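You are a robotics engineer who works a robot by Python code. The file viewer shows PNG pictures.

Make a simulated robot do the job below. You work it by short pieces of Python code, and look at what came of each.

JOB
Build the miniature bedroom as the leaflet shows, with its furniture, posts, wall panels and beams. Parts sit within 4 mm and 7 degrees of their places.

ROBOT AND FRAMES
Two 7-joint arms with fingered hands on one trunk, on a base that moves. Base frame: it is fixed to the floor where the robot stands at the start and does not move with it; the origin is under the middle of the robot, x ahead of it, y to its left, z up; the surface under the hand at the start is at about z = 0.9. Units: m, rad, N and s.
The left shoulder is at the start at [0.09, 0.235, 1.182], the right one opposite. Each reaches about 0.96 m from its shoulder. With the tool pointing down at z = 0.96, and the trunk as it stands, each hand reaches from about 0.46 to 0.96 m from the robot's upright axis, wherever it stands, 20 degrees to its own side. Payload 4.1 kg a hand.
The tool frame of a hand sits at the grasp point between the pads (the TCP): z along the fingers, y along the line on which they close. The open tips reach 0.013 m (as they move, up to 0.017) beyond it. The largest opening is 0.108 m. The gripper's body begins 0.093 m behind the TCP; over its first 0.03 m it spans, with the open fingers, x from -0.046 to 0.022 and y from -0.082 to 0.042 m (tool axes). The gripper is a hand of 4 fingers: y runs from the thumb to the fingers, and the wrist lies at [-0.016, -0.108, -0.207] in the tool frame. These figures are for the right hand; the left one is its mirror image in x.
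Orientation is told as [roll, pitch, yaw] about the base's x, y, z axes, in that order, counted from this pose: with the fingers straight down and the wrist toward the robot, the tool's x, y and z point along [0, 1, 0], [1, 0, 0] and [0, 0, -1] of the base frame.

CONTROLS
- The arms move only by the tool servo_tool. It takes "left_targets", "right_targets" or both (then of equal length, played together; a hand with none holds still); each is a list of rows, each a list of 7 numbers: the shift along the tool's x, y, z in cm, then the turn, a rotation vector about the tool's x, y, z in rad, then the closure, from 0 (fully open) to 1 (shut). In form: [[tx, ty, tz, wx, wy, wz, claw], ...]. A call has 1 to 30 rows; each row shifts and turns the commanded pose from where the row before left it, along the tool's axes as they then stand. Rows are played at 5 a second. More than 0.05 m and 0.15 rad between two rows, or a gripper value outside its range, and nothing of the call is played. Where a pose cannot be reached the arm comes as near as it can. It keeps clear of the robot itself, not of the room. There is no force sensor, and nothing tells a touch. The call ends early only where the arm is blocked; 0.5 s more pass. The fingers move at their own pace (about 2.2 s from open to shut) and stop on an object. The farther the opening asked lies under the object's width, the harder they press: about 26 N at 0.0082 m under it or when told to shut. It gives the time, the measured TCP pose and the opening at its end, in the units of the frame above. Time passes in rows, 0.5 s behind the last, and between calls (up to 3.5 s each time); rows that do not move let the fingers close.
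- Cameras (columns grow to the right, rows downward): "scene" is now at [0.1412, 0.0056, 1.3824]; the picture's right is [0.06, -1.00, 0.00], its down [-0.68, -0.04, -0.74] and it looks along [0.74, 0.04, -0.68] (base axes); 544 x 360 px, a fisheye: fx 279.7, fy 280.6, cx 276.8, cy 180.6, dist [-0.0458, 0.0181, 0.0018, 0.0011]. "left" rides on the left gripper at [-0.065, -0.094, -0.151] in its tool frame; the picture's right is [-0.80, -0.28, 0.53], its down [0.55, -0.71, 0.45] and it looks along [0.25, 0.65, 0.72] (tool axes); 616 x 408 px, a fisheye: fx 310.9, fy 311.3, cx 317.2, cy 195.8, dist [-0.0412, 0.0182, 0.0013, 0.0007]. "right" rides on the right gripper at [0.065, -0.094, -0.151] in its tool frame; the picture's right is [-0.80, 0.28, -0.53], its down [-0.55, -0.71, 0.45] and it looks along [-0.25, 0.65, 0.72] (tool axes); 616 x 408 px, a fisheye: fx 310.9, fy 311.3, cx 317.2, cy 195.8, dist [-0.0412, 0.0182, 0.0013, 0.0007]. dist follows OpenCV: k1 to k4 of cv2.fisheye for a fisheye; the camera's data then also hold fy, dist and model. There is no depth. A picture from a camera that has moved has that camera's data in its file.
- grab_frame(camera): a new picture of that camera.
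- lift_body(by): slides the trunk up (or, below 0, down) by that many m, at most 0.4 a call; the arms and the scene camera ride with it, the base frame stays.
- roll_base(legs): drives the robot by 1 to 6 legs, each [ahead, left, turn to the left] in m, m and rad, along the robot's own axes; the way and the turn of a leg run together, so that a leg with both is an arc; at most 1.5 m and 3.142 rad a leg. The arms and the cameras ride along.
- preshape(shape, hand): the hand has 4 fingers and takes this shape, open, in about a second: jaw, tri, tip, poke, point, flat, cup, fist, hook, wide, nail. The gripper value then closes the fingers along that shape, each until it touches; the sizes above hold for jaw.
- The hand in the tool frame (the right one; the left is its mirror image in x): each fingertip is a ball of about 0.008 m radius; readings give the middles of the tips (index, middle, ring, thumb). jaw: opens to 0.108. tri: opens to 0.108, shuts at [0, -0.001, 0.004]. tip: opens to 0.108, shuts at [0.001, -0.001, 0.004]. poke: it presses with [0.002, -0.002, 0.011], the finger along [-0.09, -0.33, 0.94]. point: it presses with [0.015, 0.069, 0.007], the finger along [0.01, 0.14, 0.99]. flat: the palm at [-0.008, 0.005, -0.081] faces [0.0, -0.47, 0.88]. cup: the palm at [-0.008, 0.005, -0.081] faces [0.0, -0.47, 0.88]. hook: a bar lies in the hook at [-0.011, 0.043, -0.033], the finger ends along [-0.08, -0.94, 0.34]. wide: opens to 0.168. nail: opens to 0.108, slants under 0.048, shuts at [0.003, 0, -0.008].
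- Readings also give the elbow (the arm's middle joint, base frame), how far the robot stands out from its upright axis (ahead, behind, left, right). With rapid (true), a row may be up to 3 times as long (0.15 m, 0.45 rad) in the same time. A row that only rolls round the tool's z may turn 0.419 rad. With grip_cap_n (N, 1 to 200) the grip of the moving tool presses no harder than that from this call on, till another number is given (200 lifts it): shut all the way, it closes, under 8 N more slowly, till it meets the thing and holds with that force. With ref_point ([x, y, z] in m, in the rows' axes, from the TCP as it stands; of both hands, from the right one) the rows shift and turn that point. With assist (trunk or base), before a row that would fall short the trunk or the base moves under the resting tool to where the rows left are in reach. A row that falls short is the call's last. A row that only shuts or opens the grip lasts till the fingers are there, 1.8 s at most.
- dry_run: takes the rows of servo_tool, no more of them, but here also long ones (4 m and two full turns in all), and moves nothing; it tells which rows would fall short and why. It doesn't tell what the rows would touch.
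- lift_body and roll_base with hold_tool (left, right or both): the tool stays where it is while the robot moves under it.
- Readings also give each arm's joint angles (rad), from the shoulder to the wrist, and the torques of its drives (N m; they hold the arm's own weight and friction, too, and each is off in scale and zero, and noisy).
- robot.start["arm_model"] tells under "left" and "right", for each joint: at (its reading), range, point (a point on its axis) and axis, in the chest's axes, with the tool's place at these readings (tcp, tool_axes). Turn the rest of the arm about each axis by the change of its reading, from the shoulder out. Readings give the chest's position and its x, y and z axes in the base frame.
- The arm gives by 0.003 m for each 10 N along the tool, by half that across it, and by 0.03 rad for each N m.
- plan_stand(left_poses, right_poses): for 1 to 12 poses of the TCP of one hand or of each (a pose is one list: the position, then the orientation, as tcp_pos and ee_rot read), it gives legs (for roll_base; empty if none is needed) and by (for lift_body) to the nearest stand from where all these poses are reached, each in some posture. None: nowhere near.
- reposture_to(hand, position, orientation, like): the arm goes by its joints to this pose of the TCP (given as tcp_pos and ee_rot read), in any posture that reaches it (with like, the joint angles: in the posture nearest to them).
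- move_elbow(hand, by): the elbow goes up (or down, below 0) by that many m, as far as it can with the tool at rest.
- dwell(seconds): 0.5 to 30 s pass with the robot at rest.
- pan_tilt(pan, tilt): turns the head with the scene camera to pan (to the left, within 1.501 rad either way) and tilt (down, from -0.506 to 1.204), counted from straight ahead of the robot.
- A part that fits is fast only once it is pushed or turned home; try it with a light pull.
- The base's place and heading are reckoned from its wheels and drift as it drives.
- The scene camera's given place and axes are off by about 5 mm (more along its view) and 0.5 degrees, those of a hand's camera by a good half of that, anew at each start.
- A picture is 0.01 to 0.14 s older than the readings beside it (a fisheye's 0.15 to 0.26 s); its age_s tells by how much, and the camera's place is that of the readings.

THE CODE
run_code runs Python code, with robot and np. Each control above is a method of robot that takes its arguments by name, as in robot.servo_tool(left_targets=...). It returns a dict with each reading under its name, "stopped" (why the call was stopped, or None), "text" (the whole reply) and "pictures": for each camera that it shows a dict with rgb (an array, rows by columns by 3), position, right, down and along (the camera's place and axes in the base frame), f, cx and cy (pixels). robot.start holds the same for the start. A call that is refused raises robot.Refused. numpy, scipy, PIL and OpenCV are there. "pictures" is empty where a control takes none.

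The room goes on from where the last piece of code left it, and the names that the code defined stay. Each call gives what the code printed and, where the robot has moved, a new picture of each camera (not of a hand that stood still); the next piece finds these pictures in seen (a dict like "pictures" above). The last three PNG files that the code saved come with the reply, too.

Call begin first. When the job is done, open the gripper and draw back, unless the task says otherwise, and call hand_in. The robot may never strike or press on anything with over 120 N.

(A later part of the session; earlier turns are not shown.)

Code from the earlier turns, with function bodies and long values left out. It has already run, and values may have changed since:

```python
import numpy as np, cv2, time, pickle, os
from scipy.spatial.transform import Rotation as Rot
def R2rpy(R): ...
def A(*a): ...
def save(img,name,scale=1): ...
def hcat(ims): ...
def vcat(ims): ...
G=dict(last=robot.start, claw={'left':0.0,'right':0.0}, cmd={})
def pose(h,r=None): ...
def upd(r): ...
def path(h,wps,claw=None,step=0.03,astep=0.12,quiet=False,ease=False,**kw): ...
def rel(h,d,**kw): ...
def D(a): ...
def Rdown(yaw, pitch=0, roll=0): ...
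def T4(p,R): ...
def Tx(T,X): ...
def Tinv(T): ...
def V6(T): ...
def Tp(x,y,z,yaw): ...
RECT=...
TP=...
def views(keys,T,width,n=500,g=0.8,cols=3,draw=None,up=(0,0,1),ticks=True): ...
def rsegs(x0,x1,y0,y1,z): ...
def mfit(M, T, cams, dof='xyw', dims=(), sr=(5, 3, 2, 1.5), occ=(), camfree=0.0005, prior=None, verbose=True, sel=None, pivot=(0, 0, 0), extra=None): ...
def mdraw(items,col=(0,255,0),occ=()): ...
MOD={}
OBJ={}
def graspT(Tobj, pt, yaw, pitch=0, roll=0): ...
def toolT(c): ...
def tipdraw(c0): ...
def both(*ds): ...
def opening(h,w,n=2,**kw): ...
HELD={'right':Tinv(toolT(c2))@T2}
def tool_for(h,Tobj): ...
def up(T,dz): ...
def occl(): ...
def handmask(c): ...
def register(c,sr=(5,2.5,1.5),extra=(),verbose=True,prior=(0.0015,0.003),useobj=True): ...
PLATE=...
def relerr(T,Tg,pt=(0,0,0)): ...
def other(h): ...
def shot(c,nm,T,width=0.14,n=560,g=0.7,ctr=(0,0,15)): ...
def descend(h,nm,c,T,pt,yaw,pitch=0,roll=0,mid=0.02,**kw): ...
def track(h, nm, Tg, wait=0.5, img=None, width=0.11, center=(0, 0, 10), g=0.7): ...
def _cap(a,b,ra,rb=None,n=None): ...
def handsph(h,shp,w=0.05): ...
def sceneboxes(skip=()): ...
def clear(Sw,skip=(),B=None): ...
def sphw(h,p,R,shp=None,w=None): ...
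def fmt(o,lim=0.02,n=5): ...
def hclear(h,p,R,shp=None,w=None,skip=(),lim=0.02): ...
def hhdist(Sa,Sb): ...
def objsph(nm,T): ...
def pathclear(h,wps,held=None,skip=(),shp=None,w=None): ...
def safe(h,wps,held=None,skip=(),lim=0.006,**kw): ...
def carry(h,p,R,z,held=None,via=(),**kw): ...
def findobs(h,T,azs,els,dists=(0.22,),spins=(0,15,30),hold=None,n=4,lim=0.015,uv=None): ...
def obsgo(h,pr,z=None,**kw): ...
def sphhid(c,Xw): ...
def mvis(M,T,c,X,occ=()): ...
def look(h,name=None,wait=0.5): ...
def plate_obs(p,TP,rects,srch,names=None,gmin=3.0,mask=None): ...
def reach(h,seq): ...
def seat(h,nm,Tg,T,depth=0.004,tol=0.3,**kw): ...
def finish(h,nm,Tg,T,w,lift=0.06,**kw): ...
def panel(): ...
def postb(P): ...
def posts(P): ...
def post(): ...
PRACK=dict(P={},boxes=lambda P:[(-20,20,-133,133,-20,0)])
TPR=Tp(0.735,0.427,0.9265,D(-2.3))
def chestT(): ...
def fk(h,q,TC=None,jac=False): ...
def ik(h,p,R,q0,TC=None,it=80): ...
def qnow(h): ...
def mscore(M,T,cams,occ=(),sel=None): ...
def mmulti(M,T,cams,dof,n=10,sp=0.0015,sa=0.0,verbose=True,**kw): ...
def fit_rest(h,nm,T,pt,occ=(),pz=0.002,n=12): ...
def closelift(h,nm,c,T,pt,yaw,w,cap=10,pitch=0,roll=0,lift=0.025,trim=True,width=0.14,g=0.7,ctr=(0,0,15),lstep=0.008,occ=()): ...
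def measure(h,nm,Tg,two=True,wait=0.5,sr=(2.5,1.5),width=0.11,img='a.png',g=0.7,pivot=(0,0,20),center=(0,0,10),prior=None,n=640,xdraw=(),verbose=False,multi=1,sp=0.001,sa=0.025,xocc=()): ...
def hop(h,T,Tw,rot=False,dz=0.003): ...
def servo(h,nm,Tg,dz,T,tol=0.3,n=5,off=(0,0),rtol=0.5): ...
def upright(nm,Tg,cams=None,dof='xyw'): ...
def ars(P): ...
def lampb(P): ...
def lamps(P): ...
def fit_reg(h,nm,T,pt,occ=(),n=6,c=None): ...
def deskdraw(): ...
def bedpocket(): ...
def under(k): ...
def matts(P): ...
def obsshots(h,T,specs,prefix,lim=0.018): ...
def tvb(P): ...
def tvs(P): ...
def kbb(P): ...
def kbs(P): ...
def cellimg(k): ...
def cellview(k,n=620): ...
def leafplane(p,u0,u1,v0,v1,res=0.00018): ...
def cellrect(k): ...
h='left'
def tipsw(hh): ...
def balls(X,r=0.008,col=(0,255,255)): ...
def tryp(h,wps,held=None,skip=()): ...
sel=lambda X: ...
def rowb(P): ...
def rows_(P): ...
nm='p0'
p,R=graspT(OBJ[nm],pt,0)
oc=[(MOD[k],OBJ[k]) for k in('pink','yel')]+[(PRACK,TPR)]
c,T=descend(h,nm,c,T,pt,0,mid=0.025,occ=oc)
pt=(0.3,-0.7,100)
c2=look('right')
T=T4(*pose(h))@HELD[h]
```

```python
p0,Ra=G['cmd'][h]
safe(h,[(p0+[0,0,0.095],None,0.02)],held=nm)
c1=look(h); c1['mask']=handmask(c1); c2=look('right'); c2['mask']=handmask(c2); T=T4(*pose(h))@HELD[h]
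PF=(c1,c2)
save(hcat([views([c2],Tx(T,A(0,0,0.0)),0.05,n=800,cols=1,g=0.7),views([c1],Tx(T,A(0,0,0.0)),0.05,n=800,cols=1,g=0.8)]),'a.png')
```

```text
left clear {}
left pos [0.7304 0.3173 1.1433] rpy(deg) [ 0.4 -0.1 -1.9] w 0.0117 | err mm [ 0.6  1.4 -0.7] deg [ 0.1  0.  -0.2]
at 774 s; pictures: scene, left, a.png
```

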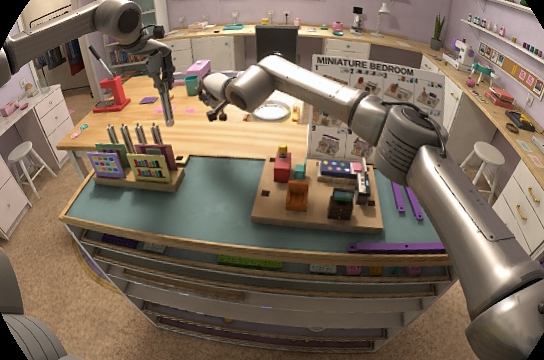

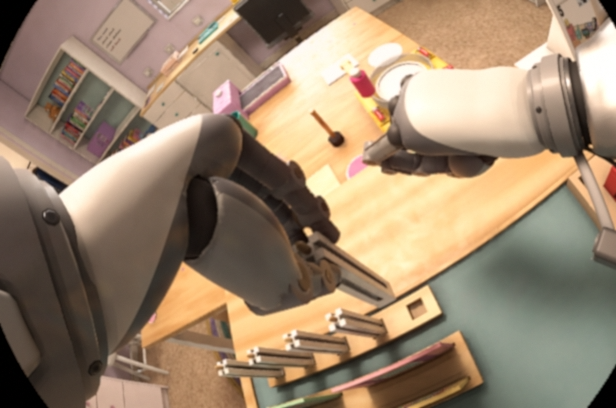

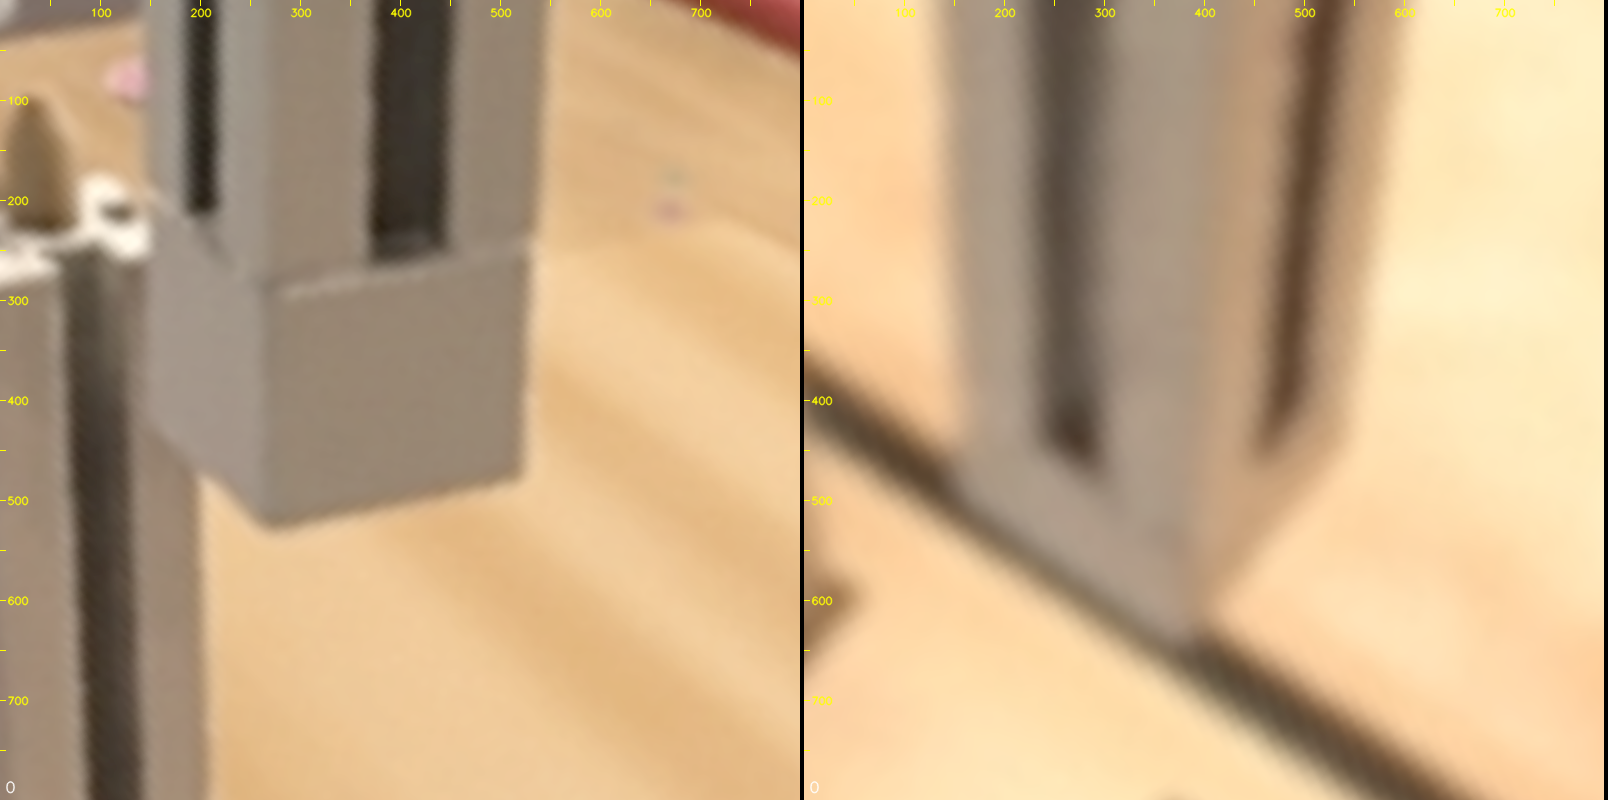

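```python
print(G['last']['left_fingertips'],G['last']['left_gripper_width'])
def postb(P):
    a=P['a']/2; g=P['g']/2; f=P['fa']/2; H=P['H']; z=P['fh']; k=a-P['d']
    return [(g,a,g,a,z,H),(-a,-g,g,a,z,H),(g,a,-a,-g,z,H),(-a,-g,-a,-g,z,H),(-k,k,-k,k,z,H),(-f,f,-f,f,0,z)]
def posts(P):
    a=P['a']/2; g=P['g']/2; f=P['fa']/2; H=P['H']; z=P['fh']; S=[]
    for sx in(1,-1):
        for sy in(1,-1):
            for (x,y) in((a,a),(a,g),(g,a)):
                S.append(((sx*x,sy*y,z+1),(sx*x,sy*y,(z+H)/2))); S.append(((sx*x,sy*y,(z+H)/2),(sx*x,sy*y,H)))
            S+=rsegs(sx*g,sx*a,sy*g,sy*a,H); S.append(((sx*f,sy*f,0),(sx*f,sy*f,z)))
        S.append(((sx*f,-g,z),(sx*f,g,z))); S.append(((-g,sx*f,z),(g,sx*f,z)))
    return S+rsegs(-f,f,-f,f,0)
PP=dict(a=18,g=5.4,d=4.5,H=122,fa=18,fh=15)
def post(): return dict(P=dict(PP),boxes=postb,segs=posts,cboxes=lambda P:[(-9,9,-9,9,0,P['H']),(-3,3,-3,3,P['H'],P['H']+13)])
M=post(); T=toolT(c1)@HELD[h]@Tp(0,0,-0.006,0)
T1=mmulti(M,T,[c1,c2],'xyzuvw',n=8,sp=0.001,sa=0.01,camfree=0.001,prior=[0.002]*3+[0.03]*3,pivot=(0,0,106),sr=(4,2.5,1.5))
T1=mfit(M,T1,G['fitcams'],'xyzuvw',dims=('a','g','fa','fh','H'),camfree=0.001,prior=[0.002]*3+[0.03]*3,pivot=(0,0,106),sr=(3,2,1.5,1.2))
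cs=G['fitcams']
save(hcat([views([cs[1]],Tx(T1,A(0,0,0.06)),0.15,n=800,cols=1,g=0.7,draw=mdraw([(M,T1)])),views([cs[0]],Tx(T1,A(0,0,0.07)),0.1,n=800,cols=1,g=0.8,draw=both(mdraw([(M,T1)]),tipdraw(c1)))]),'a.png')
print(np.round(Tx(Tinv(T1)@toolT(cs[0]),c1['ft'])*1000,1))
```

```text
[[-0.0098, 0.0123, 0.0038], [0.0088, 0.0122, 0.0034], [0.0273, -0.0047, -0.0714], [-0.0002, -0.013, 0.0015]] 0.0123
multi [527, 526, 411, 375, 375, 191, 146, 146] [ 725.7  320.2 1035. ] [ 1.   1.2 -2.7]
fit [ 725.2  319.5 1035.2] [ 1.   1.2 -2.8] sd {'x': 0.83, 'y': 0.9, 'z': 1.09, 'u': 0.09, 'v': 0.09, 'w': 0.2} {'a': '17.84(0.12)', 'g': '5.45(0.07)', 'fa': '17.55(0.16)', 'fh': '15.68(0.24)', 'H': '123.69(0.87)'} n/med [(322, 0.12), (285, 0.1)]
[[ 14.8  -9.1 105.7]
 [ 14.4   9.5 105.9]
 [ -4.4  28.4 180.2]
 [-10.7   0.1 107.4]]
at 774 s; pictures: a.png
```

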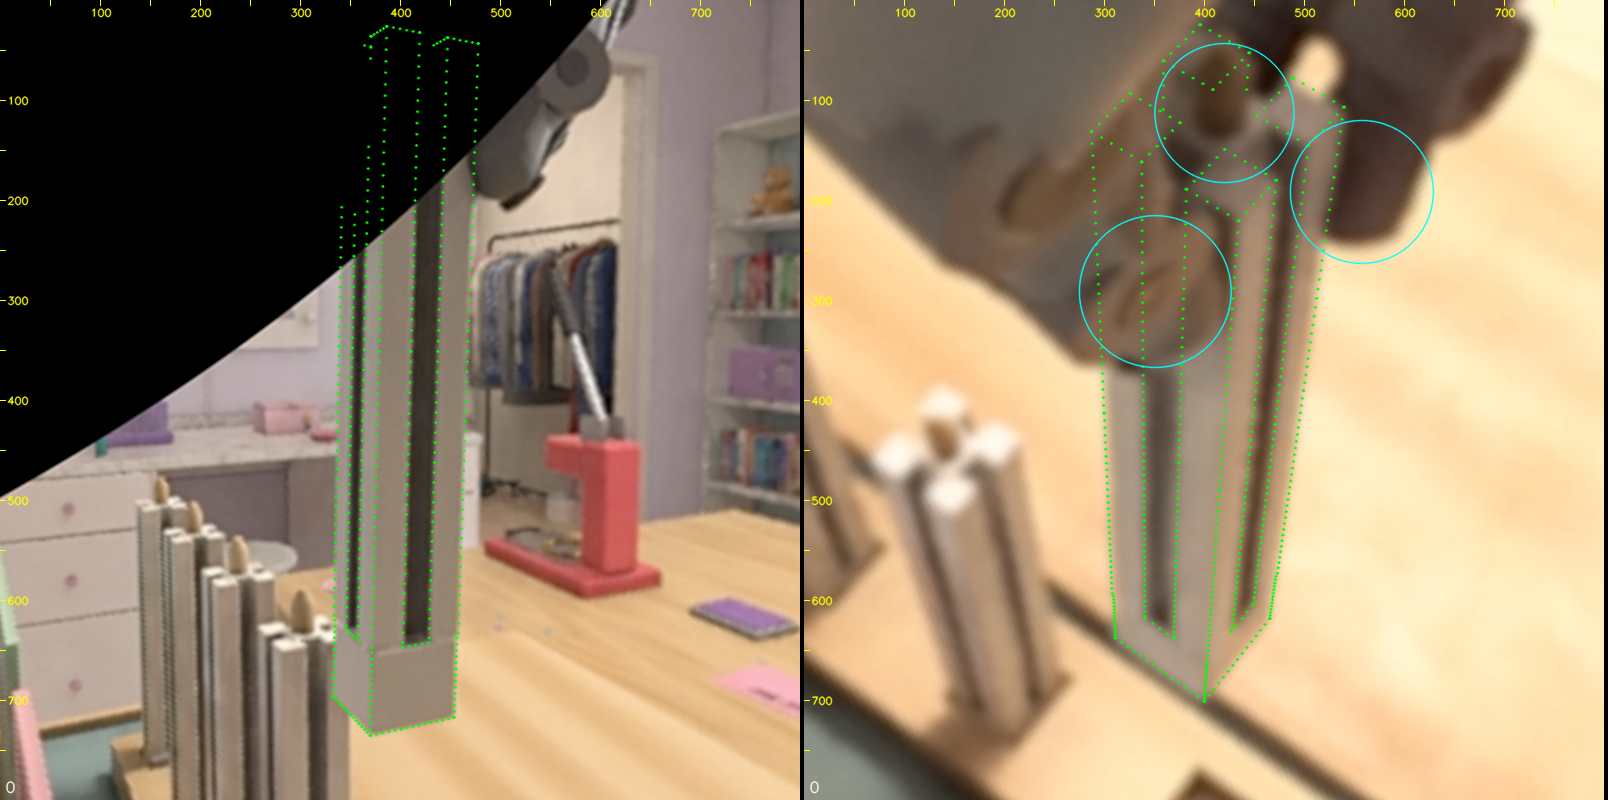

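```python
PP.update(a=17.9,g=5.45,fa=17.7,fh=15.8,H=123.3)
for i in range(5):
    k='p%d'%i; MOD[k]=post(); OBJ[k]=OBJ[k]@Tp(0.0015,0.0005,-0.0073,0)
HELD[h]=Tinv(toolT(cs[0]))@T1
print({k:np.round(np.array(v)*1000,2) for k,v in RECT.items() if k in('BL','BM','BR','FL','FR')})
HOLE=dict(BL=(0,125),BM=(0,0),BR=(0,-125),FL=(-125,125),FR=(-125,-125))
def rimT(k): return TP@Tp(HOLE[k][0]*0.001,HOLE[k][1]*0.001,0,0)
def goalP(k): return up(rimT(k),-0.0158)
def tiltpose(k,s,u,d,th=4.0):
    s=np.array(s,float); Rt=Rot.from_rotvec(D(th)*A(-s[1],s[0],0)).as_matrix()
    low=A(s[0]*9,s[1]*9,0)*0.001; w=A(s[0]*(9+u),s[1]*(9+u),-d)*0.001
    return rimT(k)@T4(w-Rt@low,Rt)
def symm(h,nm,n): HELD[h]=HELD[h]@Tp(0,0,0,n*np.pi/2)
def armsph(h,p,R,q): 
    q,e,mg,P=ik(h,p,R,q,it=20); W=p+R@A(0.016 if h=='left' else -0.016,-0.108,-0.207)
    return q,np.vstack([_cap(W,P[3],0.05,0.06),_cap(P[3],P[1],0.07,0.07)])
def armclear(h,wps):
    p0,Ra=G['cmd'][h]; q=qnow(h); out={}; B=sceneboxes()
    for wp in wps:
        p1=np.array(wp[0],float) if wp[0] is not None else p0; Rb=wp[1] if wp[1] is not None else Ra
        rv=Rot.from_matrix(Ra.T@Rb).as_rotvec(); n=int(max(np.linalg.norm(p1-p0)/0.04,np.linalg.norm(rv)/0.2))+2
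        for s in np.linspace(0,1,n)[1:]:
            q,S=armsph(h,p0+(p1-p0)*s,Ra@Rot.from_rotvec(rv*s).as_matrix(),q)
            for k,v in clear(S,B=B).items(): out['arm-'+k]=min(out.get('arm-'+k,9),v)
        p0,Ra=p1,Rb
    return out
_pathclear=pathclear
def pathclear(h,wps,held=None,skip=(),shp=None,w=None):
    o=_pathclear(h,wps,held,skip,shp,w); o.update({k:v-0.015 for k,v in armclear(h,wps).items()}); return o
for k in HOLE: print(k,fmt(clear(objsph('p0',goalP(k)),skip=('p0',)),0.02))
Hs=HELD[h].copy()
for k in HOLE:
  for n in (0,-1):
    HELD[h]=Hs@Tp(0,0,0,n*np.pi/2); p,R=tool_for(h,up(goalP(k),0.03)); q,e,mg,P=ik(h,p,R,qnow(h)); print(k,n,np.round(np.degrees(R2rpy(R))),round(e,4),round(mg,2),hclear(h,p,R,skip=('p0',)))
HELD[h]=Hs
```

```text
{'BL': array([  0.  , 125.  ,  18.47,  18.51]), 'BM': array([ 0.  ,  0.  , 18.53, 18.49]), 'BR': array([   0.  , -125.  ,   18.47,   18.44]), 'FL': array([-125.  ,  125.  ,   18.47,   18.54]), 'FR': array([-125.  , -125.  ,   18.53,   18.56])}
BL {'plate': -8.2, 'mat': 8.2, 'desk': 11.6, 'lamp': 17.2}
BM {'plate': -8.2, 'bed': 5.8, 'mat': 8.2, 'matt': 11.0}
BR {'plate': -8.2, 'mat': 8.3, 'bed': 8.6, 'matt': 17.7}
FL {'plate': -8.2, 'mat': 8.2}
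FR {'plate': -8.2, 'kb': 5.1, 'stand': 5.9, 'mat': 8.3}
BL 0 [-1. -1. -3.] 0.0 0.91 {}
BL -1 [-1. -1. 87.] 0.0 0.18 {}
BM 0 [-1. -1. -3.] 0.0 0.89 {}
BM -1 [-1. -1. 87.] 0.1514 0.0 {}
BR 0 [-1. -1. -3.] 0.0 0.57 {}
BR -1 [-1. -1. 87.] 0.2112 0.0 {}
FL 0 [-1. -1. -3.] 0.0 0.66 {}
FL -1 [-1. -1. 87.] 0.0 0.29 {}
FR 0 [-1. -1. -3.] 0.0 0.69 {}
FR -1 [-1. -1. 87.] 0.0156 0.0 {}
at 774 s; pictures: none, as the robot has not moved
```

```python
k='FL'; s=(1,1)
Tw=tiltpose(k,s,-2.0,-12); hold=tool_for(h,tiltpose(k,s,0,16,0))
obs=findobs('right',rimT(k)[:3,3]+[0,0,0.02],(-30,-10,10,30,60,85),(20,30,40),(0.19,0.22),spins=(0,15,30),hold=hold,n=14,lim=0.02)
```

```text
(-30, 20, 0.19, 0) cl 38 hh 85 tcp [ 0.498 -0.026  0.958] rpy [ 14. -41. -64.] wrist [0.344 0.133 1.034] cam [0.442 0.145 1.018] zmin 0.918
(-30, 30, 0.19, 0) cl 39 hh 74 tcp [ 0.499 -0.027  0.965] rpy [  8. -33. -60.] wrist [0.36  0.124 1.077] cam [0.454 0.138 1.048] zmin 0.937
(-30, 40, 0.19, 0) cl 38 hh 39 tcp [ 0.502 -0.028  0.973] rpy [  2. -24. -57.] wrist [0.382 0.112 1.117] cam [0.47  0.128 1.075] zmin 0.957
(-10, 20, 0.19, 30) cl 30 hh 44 tcp [ 0.554 -0.048  1.015] rpy [-25. -49.  -5.] wrist [0.344 0.043 1.063] cam [0.421 0.087 1.018] zmin 0.972
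(-10, 30, 0.19, 30) cl 32 hh 36 tcp [ 0.565 -0.049  1.018] rpy [-23. -39.  -6.] wrist [0.366 0.039 1.104] cam [0.434 0.084 1.048] zmin 0.982
(10, 20, 0.19, 30) cl 27 hh 55 tcp [ 0.592 -0.056  1.015] rpy [-25. -49.  15.] wrist [ 0.363 -0.043  1.063] cam [0.421 0.025 1.018] zmin 0.972
(10, 30, 0.19, 30) cl 37 hh 40 tcp [ 0.603 -0.054  1.018] rpy [-23. -39.  14.] wrist [ 0.386 -0.039  1.104] cam [0.434 0.027 1.048] zmin 0.982
(30, 30, 0.19, 15) cl 22 hh 68 tcp [ 0.632 -0.06   0.992] rpy [ -7. -38.  16.] wrist [ 0.426 -0.112  1.091] cam [ 0.454 -0.027  1.048] zmin 0.964
(30, 40, 0.19, 15) cl 30 hh 35 tcp [ 0.638 -0.057  0.997] rpy [-10. -28.  18.] wrist [ 0.45  -0.098  1.129] cam [ 0.47  -0.017  1.075] zmin 0.975
(-30, 20, 0.22, 0) cl 59 hh 95 tcp [ 0.474 -0.012  0.968] rpy [ 14. -41. -64.] wrist [0.32  0.148 1.044] cam [0.417 0.159 1.028] zmin 0.929
(-30, 30, 0.22, 0) cl 66 hh 77 tcp [ 0.477 -0.014  0.98 ] rpy [  8. -33. -60.] wrist [0.337 0.137 1.092] cam [0.431 0.151 1.063] zmin 0.952
(-30, 40, 0.22, 0) cl 63 hh 47 tcp [ 0.482 -0.016  0.992] rpy [  2. -24. -57.] wrist [0.362 0.123 1.136] cam [0.45  0.14  1.094] zmin 0.976
(-10, 20, 0.22, 0) cl 31 hh 95 tcp [ 0.504 -0.05   0.968] rpy [ 14. -41. -44.] wrist [0.305 0.047 1.044] cam [0.393 0.091 1.028] zmin 0.929
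(-10, 30, 0.22, 0) cl 23 hh 71 tcp [ 0.508 -0.05   0.98 ] rpy [  8. -33. -40.] wrist [0.325 0.044 1.092] cam [0.409 0.089 1.063] zmin 0.952
at 774 s; pictures: scene
```

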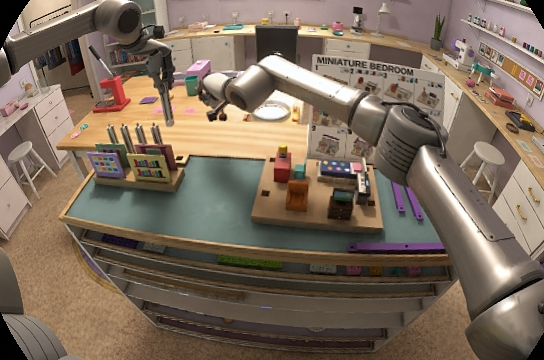

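```python
po,Ro=obs[1]
safe('right',[(A(0.72,0.15,1.11),None),(A(0.55,-0.05,1.10),Rdown(-10,-30)),(po+[0,0,0.08],Ro),(po,Ro,0.015)],lim=0.015,step=0.03,astep=0.1)
print(qnow('right'),G['last']['right_elbow'])
p,R=tool_for(h,Tw)
safe(h,[(A(0.68,0.2,1.15),None),(p+[0,0,0.05],R),(p,R,0.012)],held=nm,step=0.025,astep=0.1)
Tg=goalP(k)
T=measure(h,nm,Tg,multi=4,sp=0.001,sa=0.01,width=0.13,center=(0,0,40),pivot=(0,0,106),verbose=True)
```

```text
right clear {}
right pos [ 0.4963 -0.0277  0.9661] rpy(deg) [  8.3 -32.5 -60. ] w 0.0002 | err mm [-3.  -1.2  0.8] deg [ 0.4 -0.2 -0.1]
[ 2.162  0.075 -2.035  1.751 -1.555  1.796 -0.202] [0.4, -0.0667, 1.3523]
left clear {'held-plate': 12.0}
left pos [0.604  0.0616 1.0525] rpy(deg) [-4.7  3.  -3.7] w 0.0139 | err mm [-0.7  0.4 -1.8] deg [-0.2  0.2 -0.3]
reg left n 58 1226 med 0.16 dv [ 1.5  1.  -1.3] [ 0.28 -0.    0.07]
reg right n 74 773 med 0.06 dv [0.5 0.7 0. ] [-0.01 -0.03  0.1 ]
multi [532, 532, 531, 316] [592.7  52.7 946.3] [-4.6  3.4 -4.7]
p0 vs goal [-3.43 -3.18 29.53 -4.53  3.44 -0.43] | slip [ 0.1 -1.1  1.  -0.4 -0.5 -0.2]
at 786 s; pictures: scene, right, left, a.png
```

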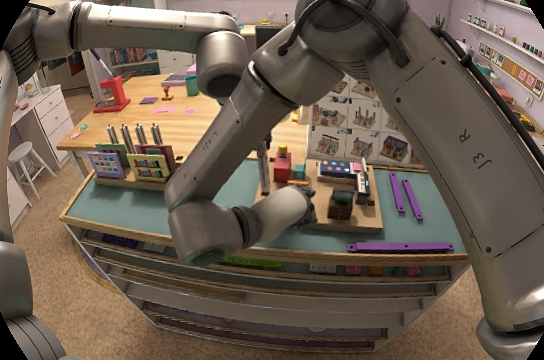

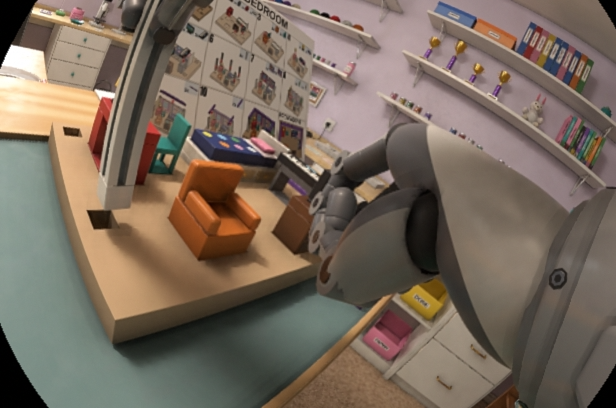

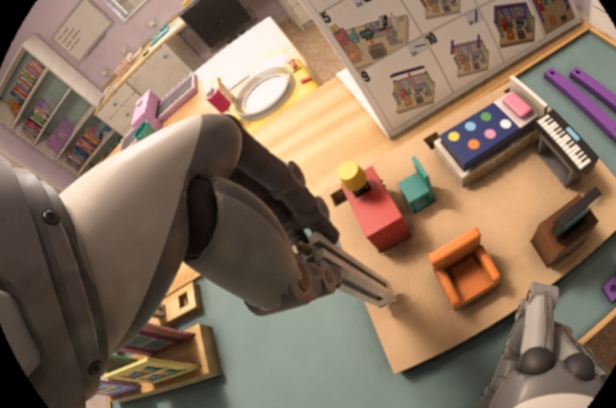

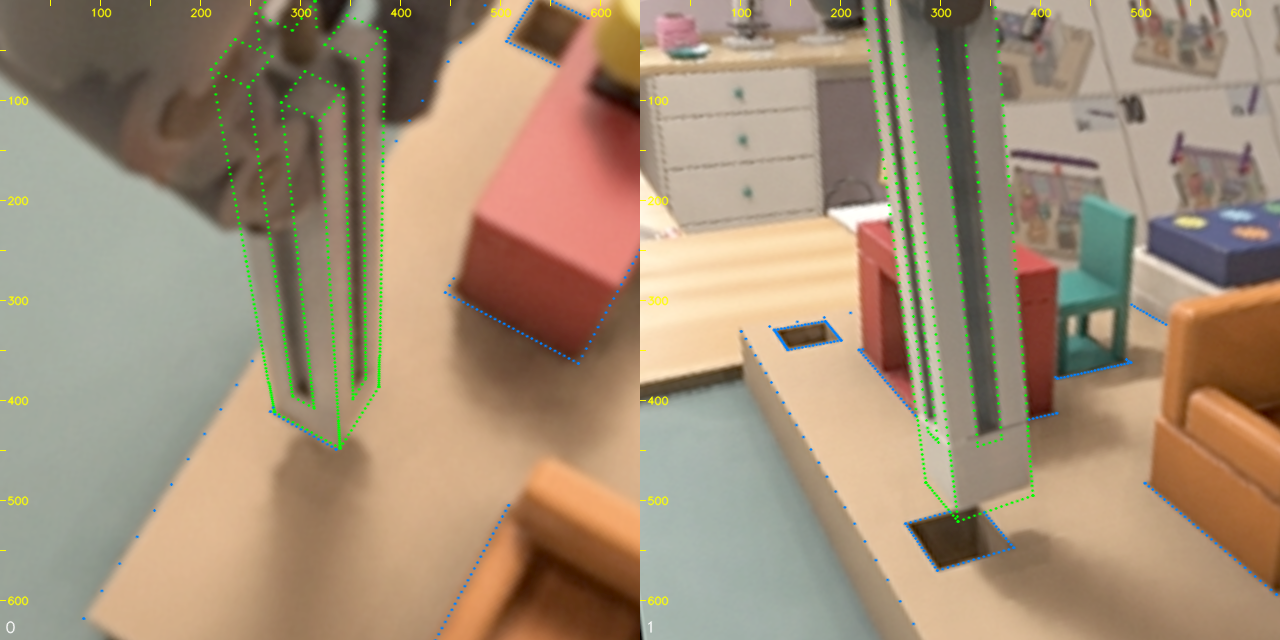

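```python
cs,T=G['meas']; M=MOD[nm]; oc=occl()+[(PLATE,TP)]
def axsearch(M,T,cs,oc,sel,rng=4.0):
    ds=np.arange(-rng,rng+.01,0.5); sc=[mscore(M,T@Tp(0,0,d*0.001,0),cs,oc,sel) for d in ds]
    return ds[int(np.argmax(sc))],np.round(sc)
footsel=lambda X:(X[:,2]<0.01)|(np.abs(X[:,2]-PP['fh'])<0.01)
d,sc=axsearch(M,T,cs,oc,footsel); print(d,sc)
M['P']['H']-=d
T=mfit(M,T@Tp(0,0,d*0.001,0),cs,'xyzuvw',dims=('a','g','fa','fh','H'),sr=(2,1.5,1.2),camfree=0.0005,prior=[0.002]*3+[0.03]*3,occ=oc,pivot=(0,0,20))
print(np.round(relerr(T,Tg),2))
save(vcat([views(cs,Tx(T,A(0,0,0.005)),0.06,n=640,cols=2,g=0.7,draw=both(mdraw([(M,T)],occ=oc),mdraw([(PLATE,TP,(0,128,255))],occ=occl()+[(M,T)]))),views(cs,Tx(T,A(0,0,0.11)),0.06,n=640,cols=2,g=0.7,draw=both(mdraw([(M,T)],occ=oc)))]),'a.png')
```

```text
2.5 [ 5.  6.  7.  8.  9.  8.  8.  8.  9. 10. 12. 14. 21. 22. 17. 14. 12.]
fit [592.8  52.8 948.7] [-4.6  3.5 -4.7] sd {'x': 0.12, 'y': 0.07, 'z': 0.19, 'u': 0.04, 'v': 0.07, 'w': 0.17} {'a': '17.74(0.04)', 'g': '5.51(0.06)', 'fa': '17.50(0.13)', 'fh': '15.36(0.27)', 'H': '120.96(0.47)'} n/med [(314, 0.13), (325, 0.1)]
[-3.38 -3.02 31.87 -4.55  3.48 -0.34]
at 786 s; pictures: a.png
```

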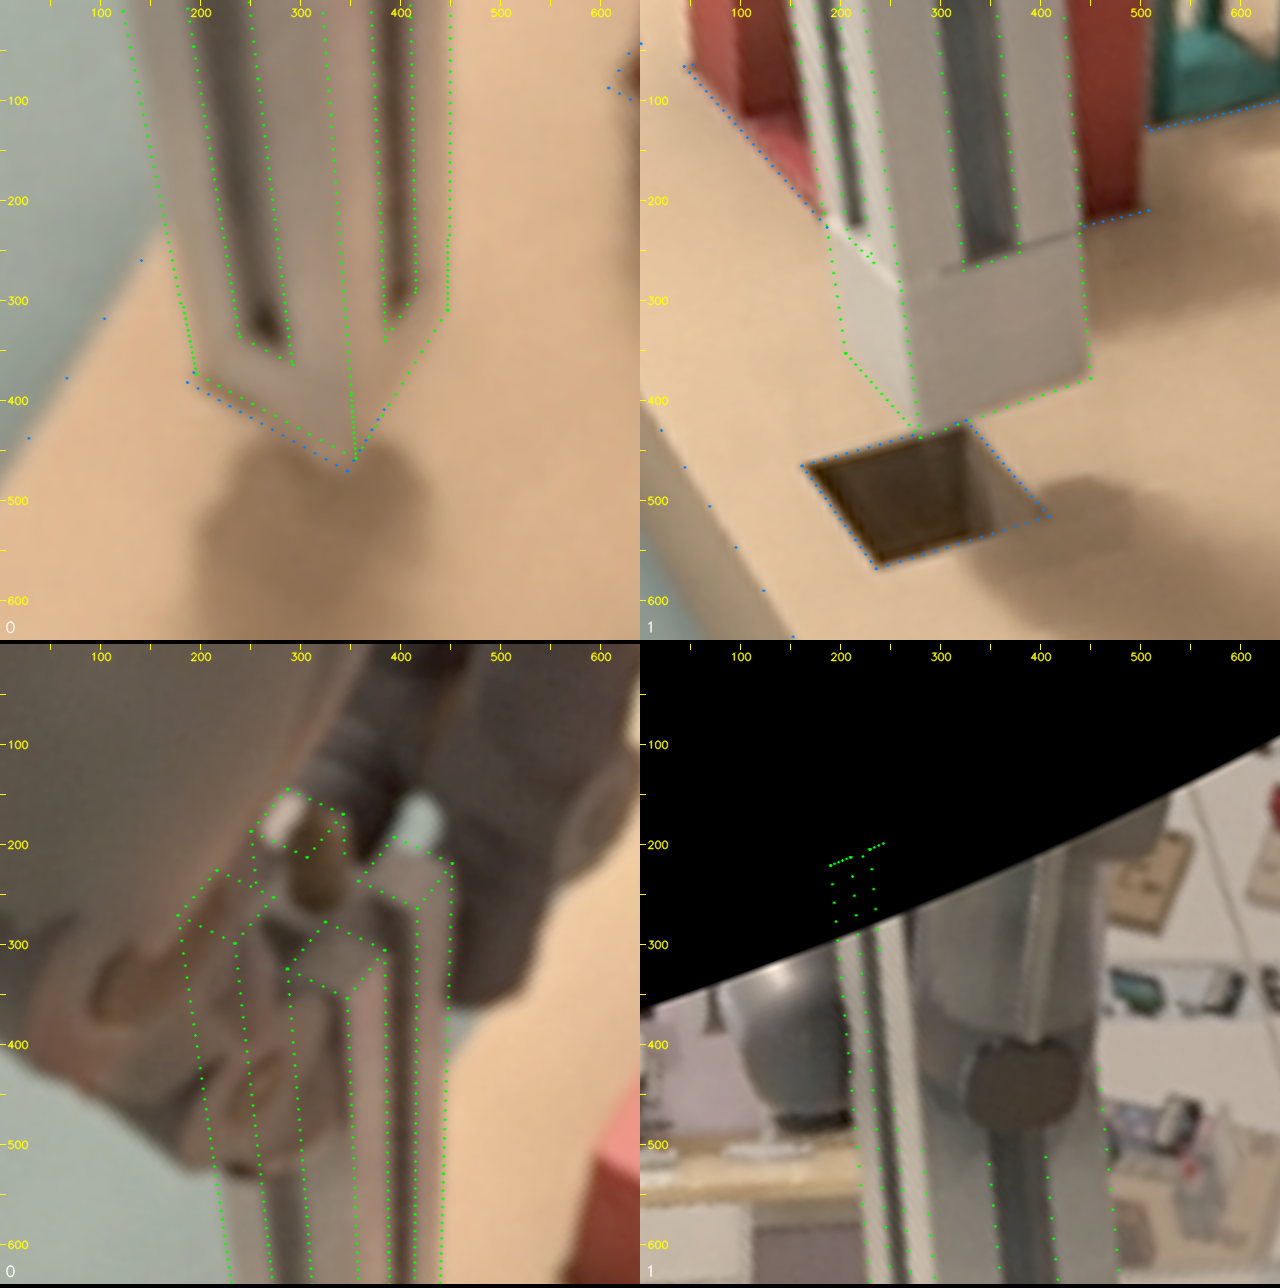

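```python
PP.update(a=17.8,g=5.5,fa=17.6,fh=15.4,H=121.0)
for i in range(5):
    kk='p%d'%i; MOD[kk]=post(); OBJ[kk][2,3]=0.9105
HELD[h]=Tinv(toolT(cs[0]))@T
def goalP(k): return up(rimT(k),-0.0155)
def corner(k,s,T):
    w=Tx(Tinv(rimT(k))@T,A(s[0]*9,s[1]*9,0)*0.001)*1000
    return A(w[0]*s[0]-9,w[1]*s[1]-9,-w[2])
def mpost(h,nm,k,s,two=True,img='a.png',rng=3.0,width=0.07,g=0.7,multi=3):
    M=MOD[nm]; c=look(h); T=toolT(c)@HELD[h]
    cs=[register(c,extra=[(M,T)],verbose=False)]; T=toolT(cs[0])@HELD[h]; T00=T
    if two: cs.append(register(look(other(h),wait=0),extra=[(M,T)],verbose=False))
    oc=occl()+[(PLATE,TP)]; kw=dict(camfree=0.0005,prior=[0.002]*3+[0.03]*3,occ=oc,pivot=(0,0,105))
    T=mmulti(M,T,cs,'xyzuvw',n=multi,sp=0.0005,sa=0.012,verbose=False,**kw)
    d,sc=axsearch(M,T,G['fitcams'],oc,lambda X:(X[:,2]<0.01)|(np.abs(X[:,2]-PP['fh'])<0.01)|(X[:,2]>PP['H']-0.01),rng)
    T=mfit(M,T@Tp(0,0,d*0.001,0),cs,'xyzuvw',sr=(1.5,1.2),verbose=False,**kw)
    Hn=Tinv(toolT(cs[0]))@T; P=Tp(0,0,0.105,0); slip=V6(Tinv(HELD[h]@P)@Hn@P)*([1000]*3+[57.3]*3); HELD[h]=Hn
    print(nm,'corner u,u,d',np.round(corner(k,s,T),2),'vs goal',np.round(relerr(T,goalP(k)),1),'| slip',np.round(slip,1),'sc',int(sc.max()))
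    G['meas']=(cs,T)
    if img: save(views(cs,Tx(rimT(k),A(0,0,0.012)),width,n=640,cols=2,g=g,draw=both(mdraw([(M,T)],occ=oc),mdraw([(PLATE,TP,(0,128,255))],occ=occl()+[(M,T)]))),img)
    return T
def moveobj(h,T,Tws,step=0.002,astep=0.02):
    p,R=G['cmd'][h]; w=[]
    for Tw in Tws:
        dT=Tw@Tinv(T); w.append((Tx(dT,p),dT[:3,:3]@R))
    return path(h,w,step=step,astep=astep,quiet=True)
moveobj(h,T,[tiltpose(k,s,-3.0,-7),tiltpose(k,s,-2.6,-2.0)],step=0.003)
T=mpost(h,nm,k,s)
```

```text
p0 corner u,u,d [-2.83 -5.28 -1.64] vs goal [-2.8 -5.2 18.7 -5.6  4.4 -0.1] | slip [ 0.2 -0.1  0.  -1.6  0.5 -0.4] sc 40
at 788 s; pictures: scene, left, a.png
```

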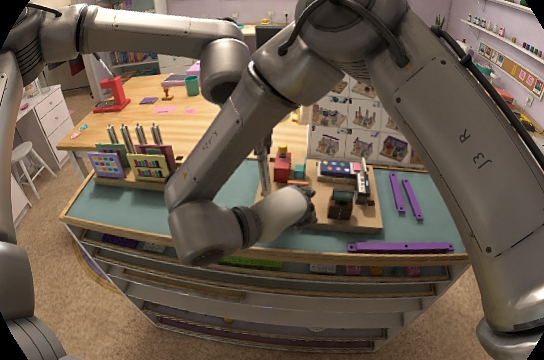

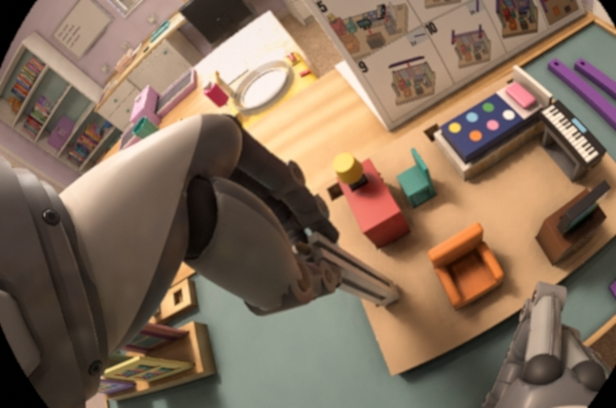

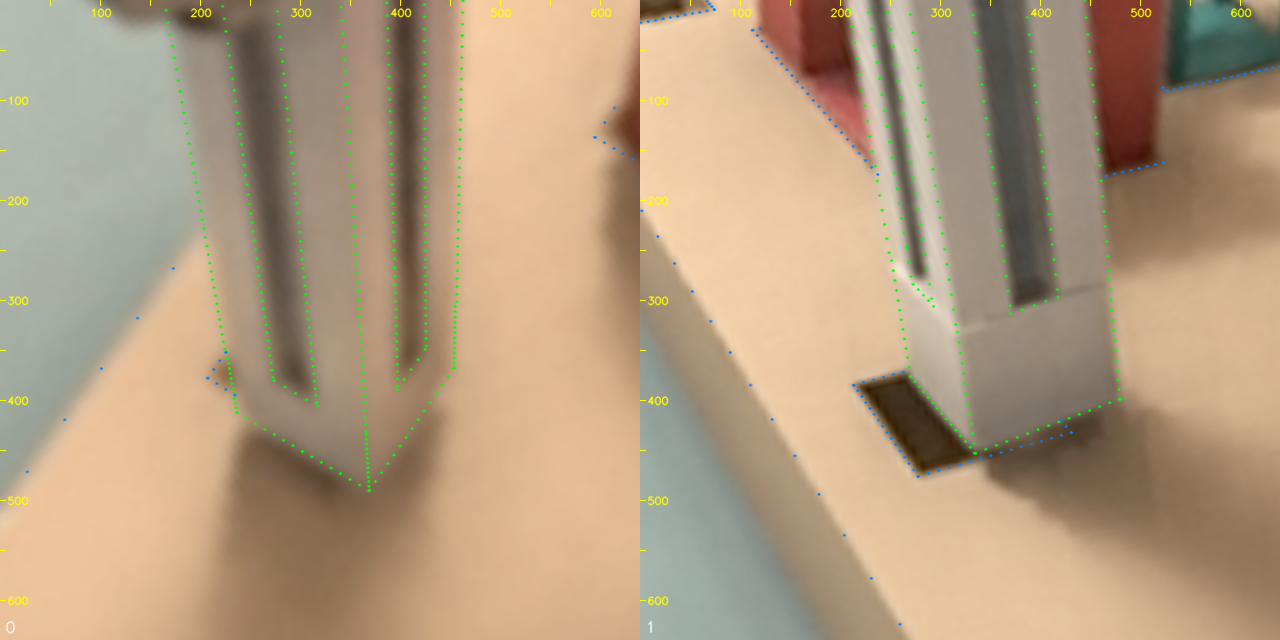

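```python
print(G['last']['left_fingertips'],G['last']['left_gripper_width'])
for i in range(3):
    upd(robot.dwell(seconds=1.5)); T=mpost(h,nm,k,s,multi=2); print(G['last']['left_fingertips'],G['last']['left_gripper_width'])
```

```text
[[-0.0088, 0.0116, 0.0043], [0.0081, 0.0123, 0.0039], [0.0273, -0.0047, -0.0714], [-0.0002, -0.013, 0.0015]] 0.0123
p0 corner u,u,d [-2.25 -3.88 -1.67] vs goal [-2.2 -3.9 18.6 -4.9  4.1  0.3] | slip [-0.   0.1  0.   0.7 -0.3  0.4] sc 40
[[-0.0088, 0.0116, 0.0043], [0.0099, 0.012, 0.0035], [0.0273, -0.0047, -0.0714], [-0.0002, -0.013, 0.0015]] 0.0123
p0 corner u,u,d [-2.27 -4.04 -1.62] vs goal [-2.1 -4.1 18.6 -5.1  4.2  1. ] | slip [ 0.1  0.  -0.1 -0.2  0.   0.7] sc 39
[[-0.0088, 0.0116, 0.0043], [0.0099, 0.012, 0.0035], [0.0273, -0.0047, -0.0714], [-0.0002, -0.013, 0.0015]] 0.0131
p0 corner u,u,d [-2.25 -4.04 -1.67] vs goal [-2.1 -4.1 18.6 -5.1  4.2  0.9] | slip [-0.   0.   0.1  0.  -0.  -0. ] sc 40
[[-0.0102, 0.0128, 0.0042], [0.0099, 0.012, 0.0035], [0.0273, -0.0047, -0.0714], [-0.0002, -0.013, 0.0015]] 0.0124
at 794 s; pictures: scene, a.png
```

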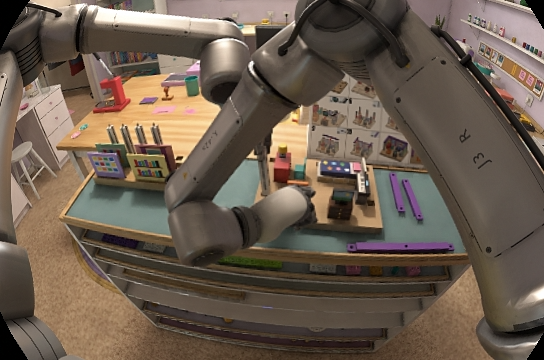

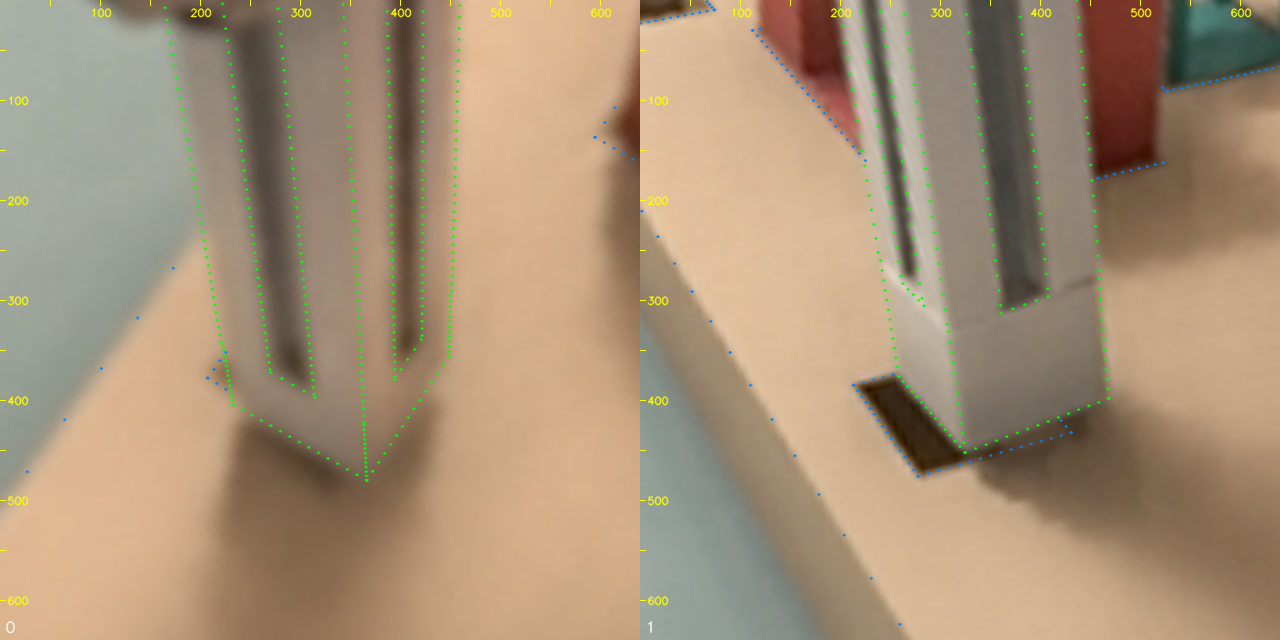

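```python
moveobj(h,T,[tiltpose(k,s,-2.2,0.5,4.8)],step=0.0015)
T=mpost(h,nm,k,s,multi=2,img=None)
moveobj(h,T,[tiltpose(k,s,1.6,1.0,4.8)],step=0.0015)
T=mpost(h,nm,k,s,multi=2)
```

```text
p0 corner u,u,d [-2.54 -0.67  0.39] vs goal [-2.6 -0.5 16.6 -4.4  5.1 -0.8] | slip [ 0.  -0.2  0.   0.3  0.4 -0.7] sc 35
p0 corner u,u,d [0.85 1.27 0.11] vs goal [ 0.9  1.3 17.  -5.   5.1 -0. ] | slip [ 0.1  0.1  0.2 -0.   0.5  0.3] sc 35
at 797 s; pictures: scene, left, a.png
```

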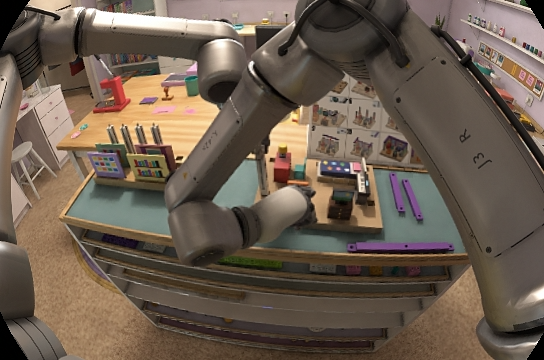

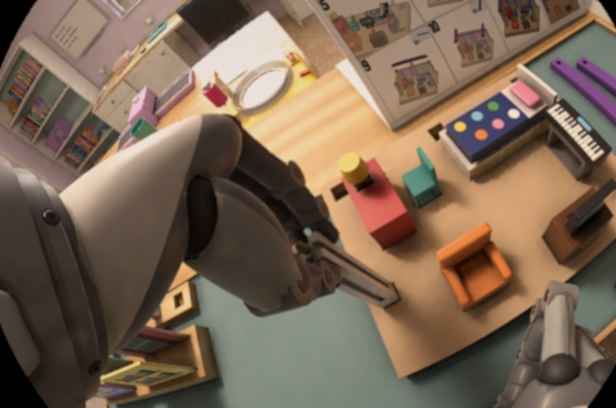

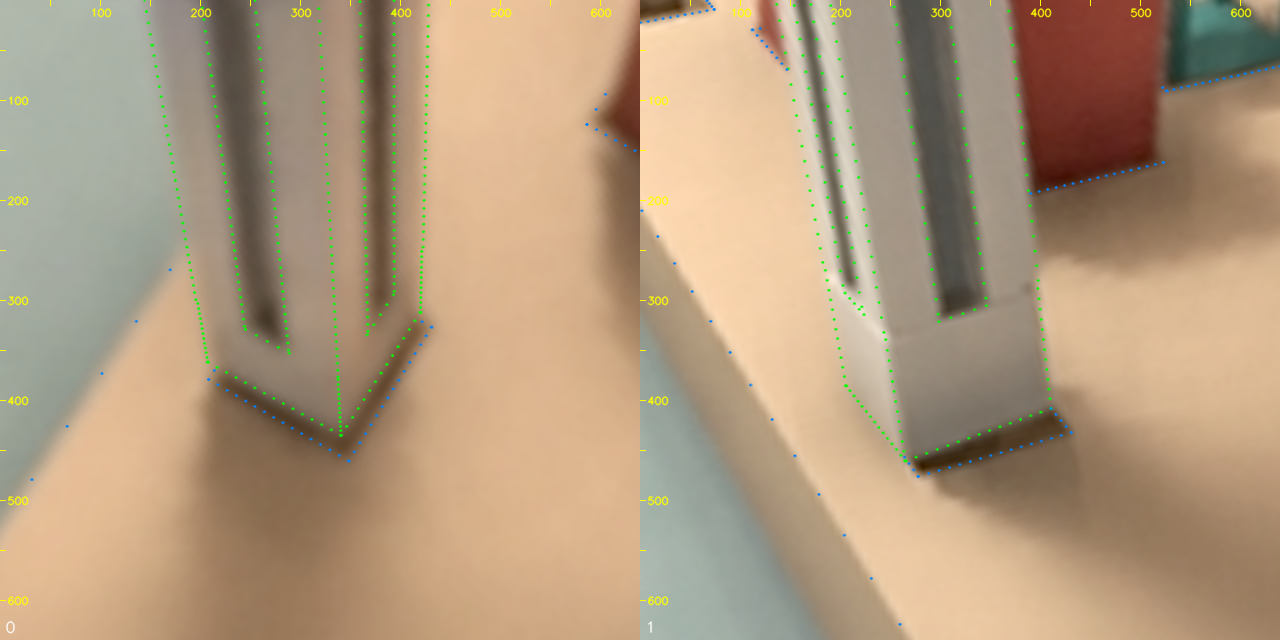

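```python
def shiftc(h,k,s,T,targets,step=0.0015):
    # pure shifts of the hand that bring the low corner to the given (ux,uy,d)
    c0=corner(k,s,T); p,R=G['cmd'][h]; w=[]
    for t in targets:
        e=(np.array(t,float)-c0)*A(s[0],s[1],-1)*0.001; w.append((p+TP[:3,:3]@e,R))
    return path(h,w,step=step,quiet=True)
shiftc(h,k,s,T,[(0.5,0.8,-2),(-2.2,-2.2,-2),(-2.0,-2.0,1.2)])
T=mpost(h,nm,k,s,multi=2)
```

```text
p0 corner u,u,d [-2.13 -2.44  1.08] vs goal [-2.1 -2.3 16.  -5.1  5.1 -0.2] | slip [-0.4 -0.   0.3 -0.2 -0.  -0.2] sc 30
at 800 s; pictures: scene, left, a.png
```

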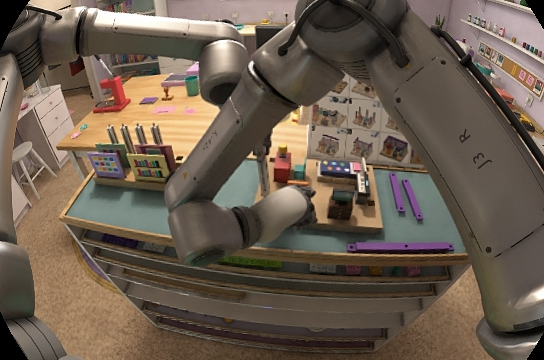

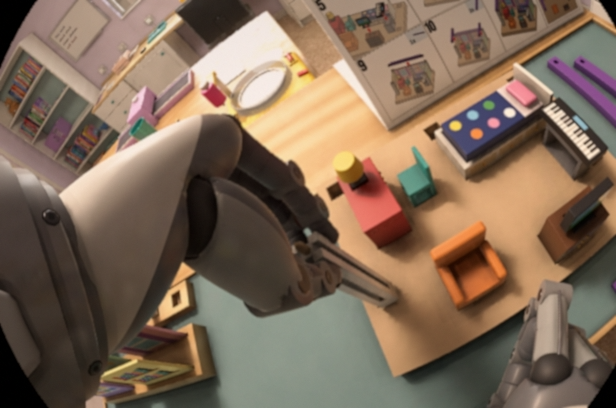

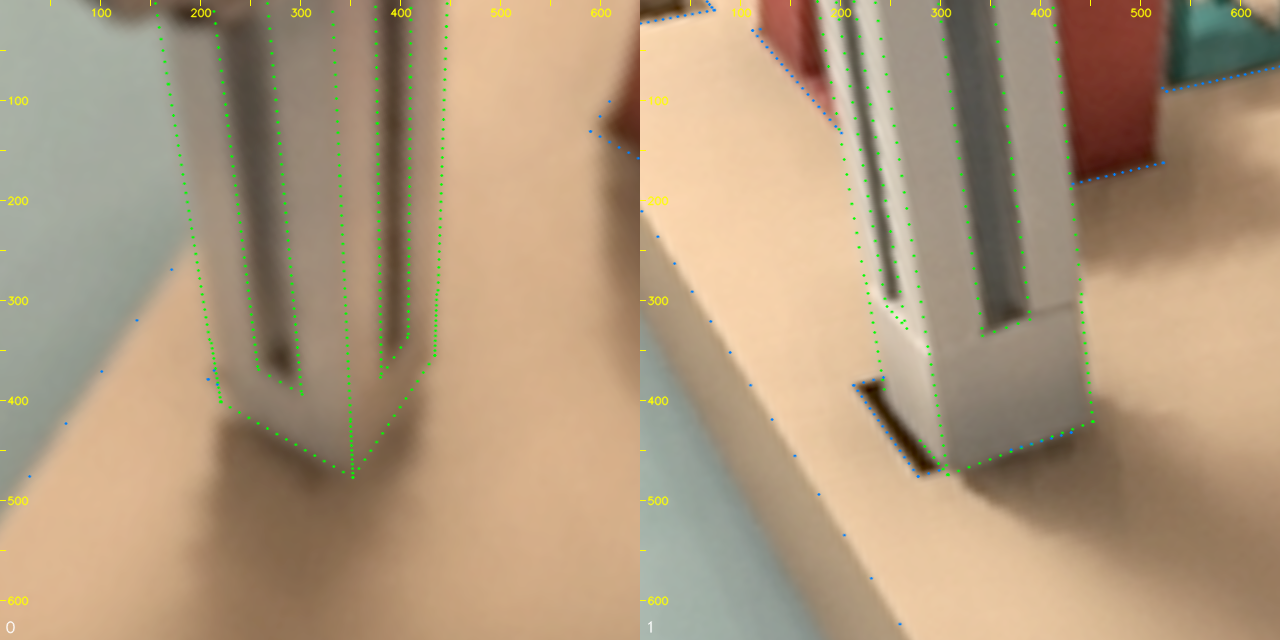

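```python
shiftc(h,k,s,T,[(1.5,1.5,1.9)])
T=mpost(h,nm,k,s,multi=2,img=None)
c0=corner(k,s,T)
if np.abs(c0[:2]-0.25).max()<0.55 and c0[2]>0.8:
    rel(h,[0,0,-0.0028],step=0.0014,quiet=True)
T=mpost(h,nm,k,s,multi=2)
```

```text
p0 corner u,u,d [ 0.43 -0.67  0.58] vs goal [ 0.6 -0.7 16.7 -5.9  5.2  0.9] | slip [-0.2 -0.4  1.3 -0.8  0.   1.1] sc 11
p0 corner u,u,d [-2.17 -2.58  1.72] vs goal [-1.9 -2.6 15.9 -7.1  6.8  0.8] | slip [ 0.6  0.3 -1.1 -1.1  1.7 -0.1] sc 28
at 802 s; pictures: scene, left, a.png
```

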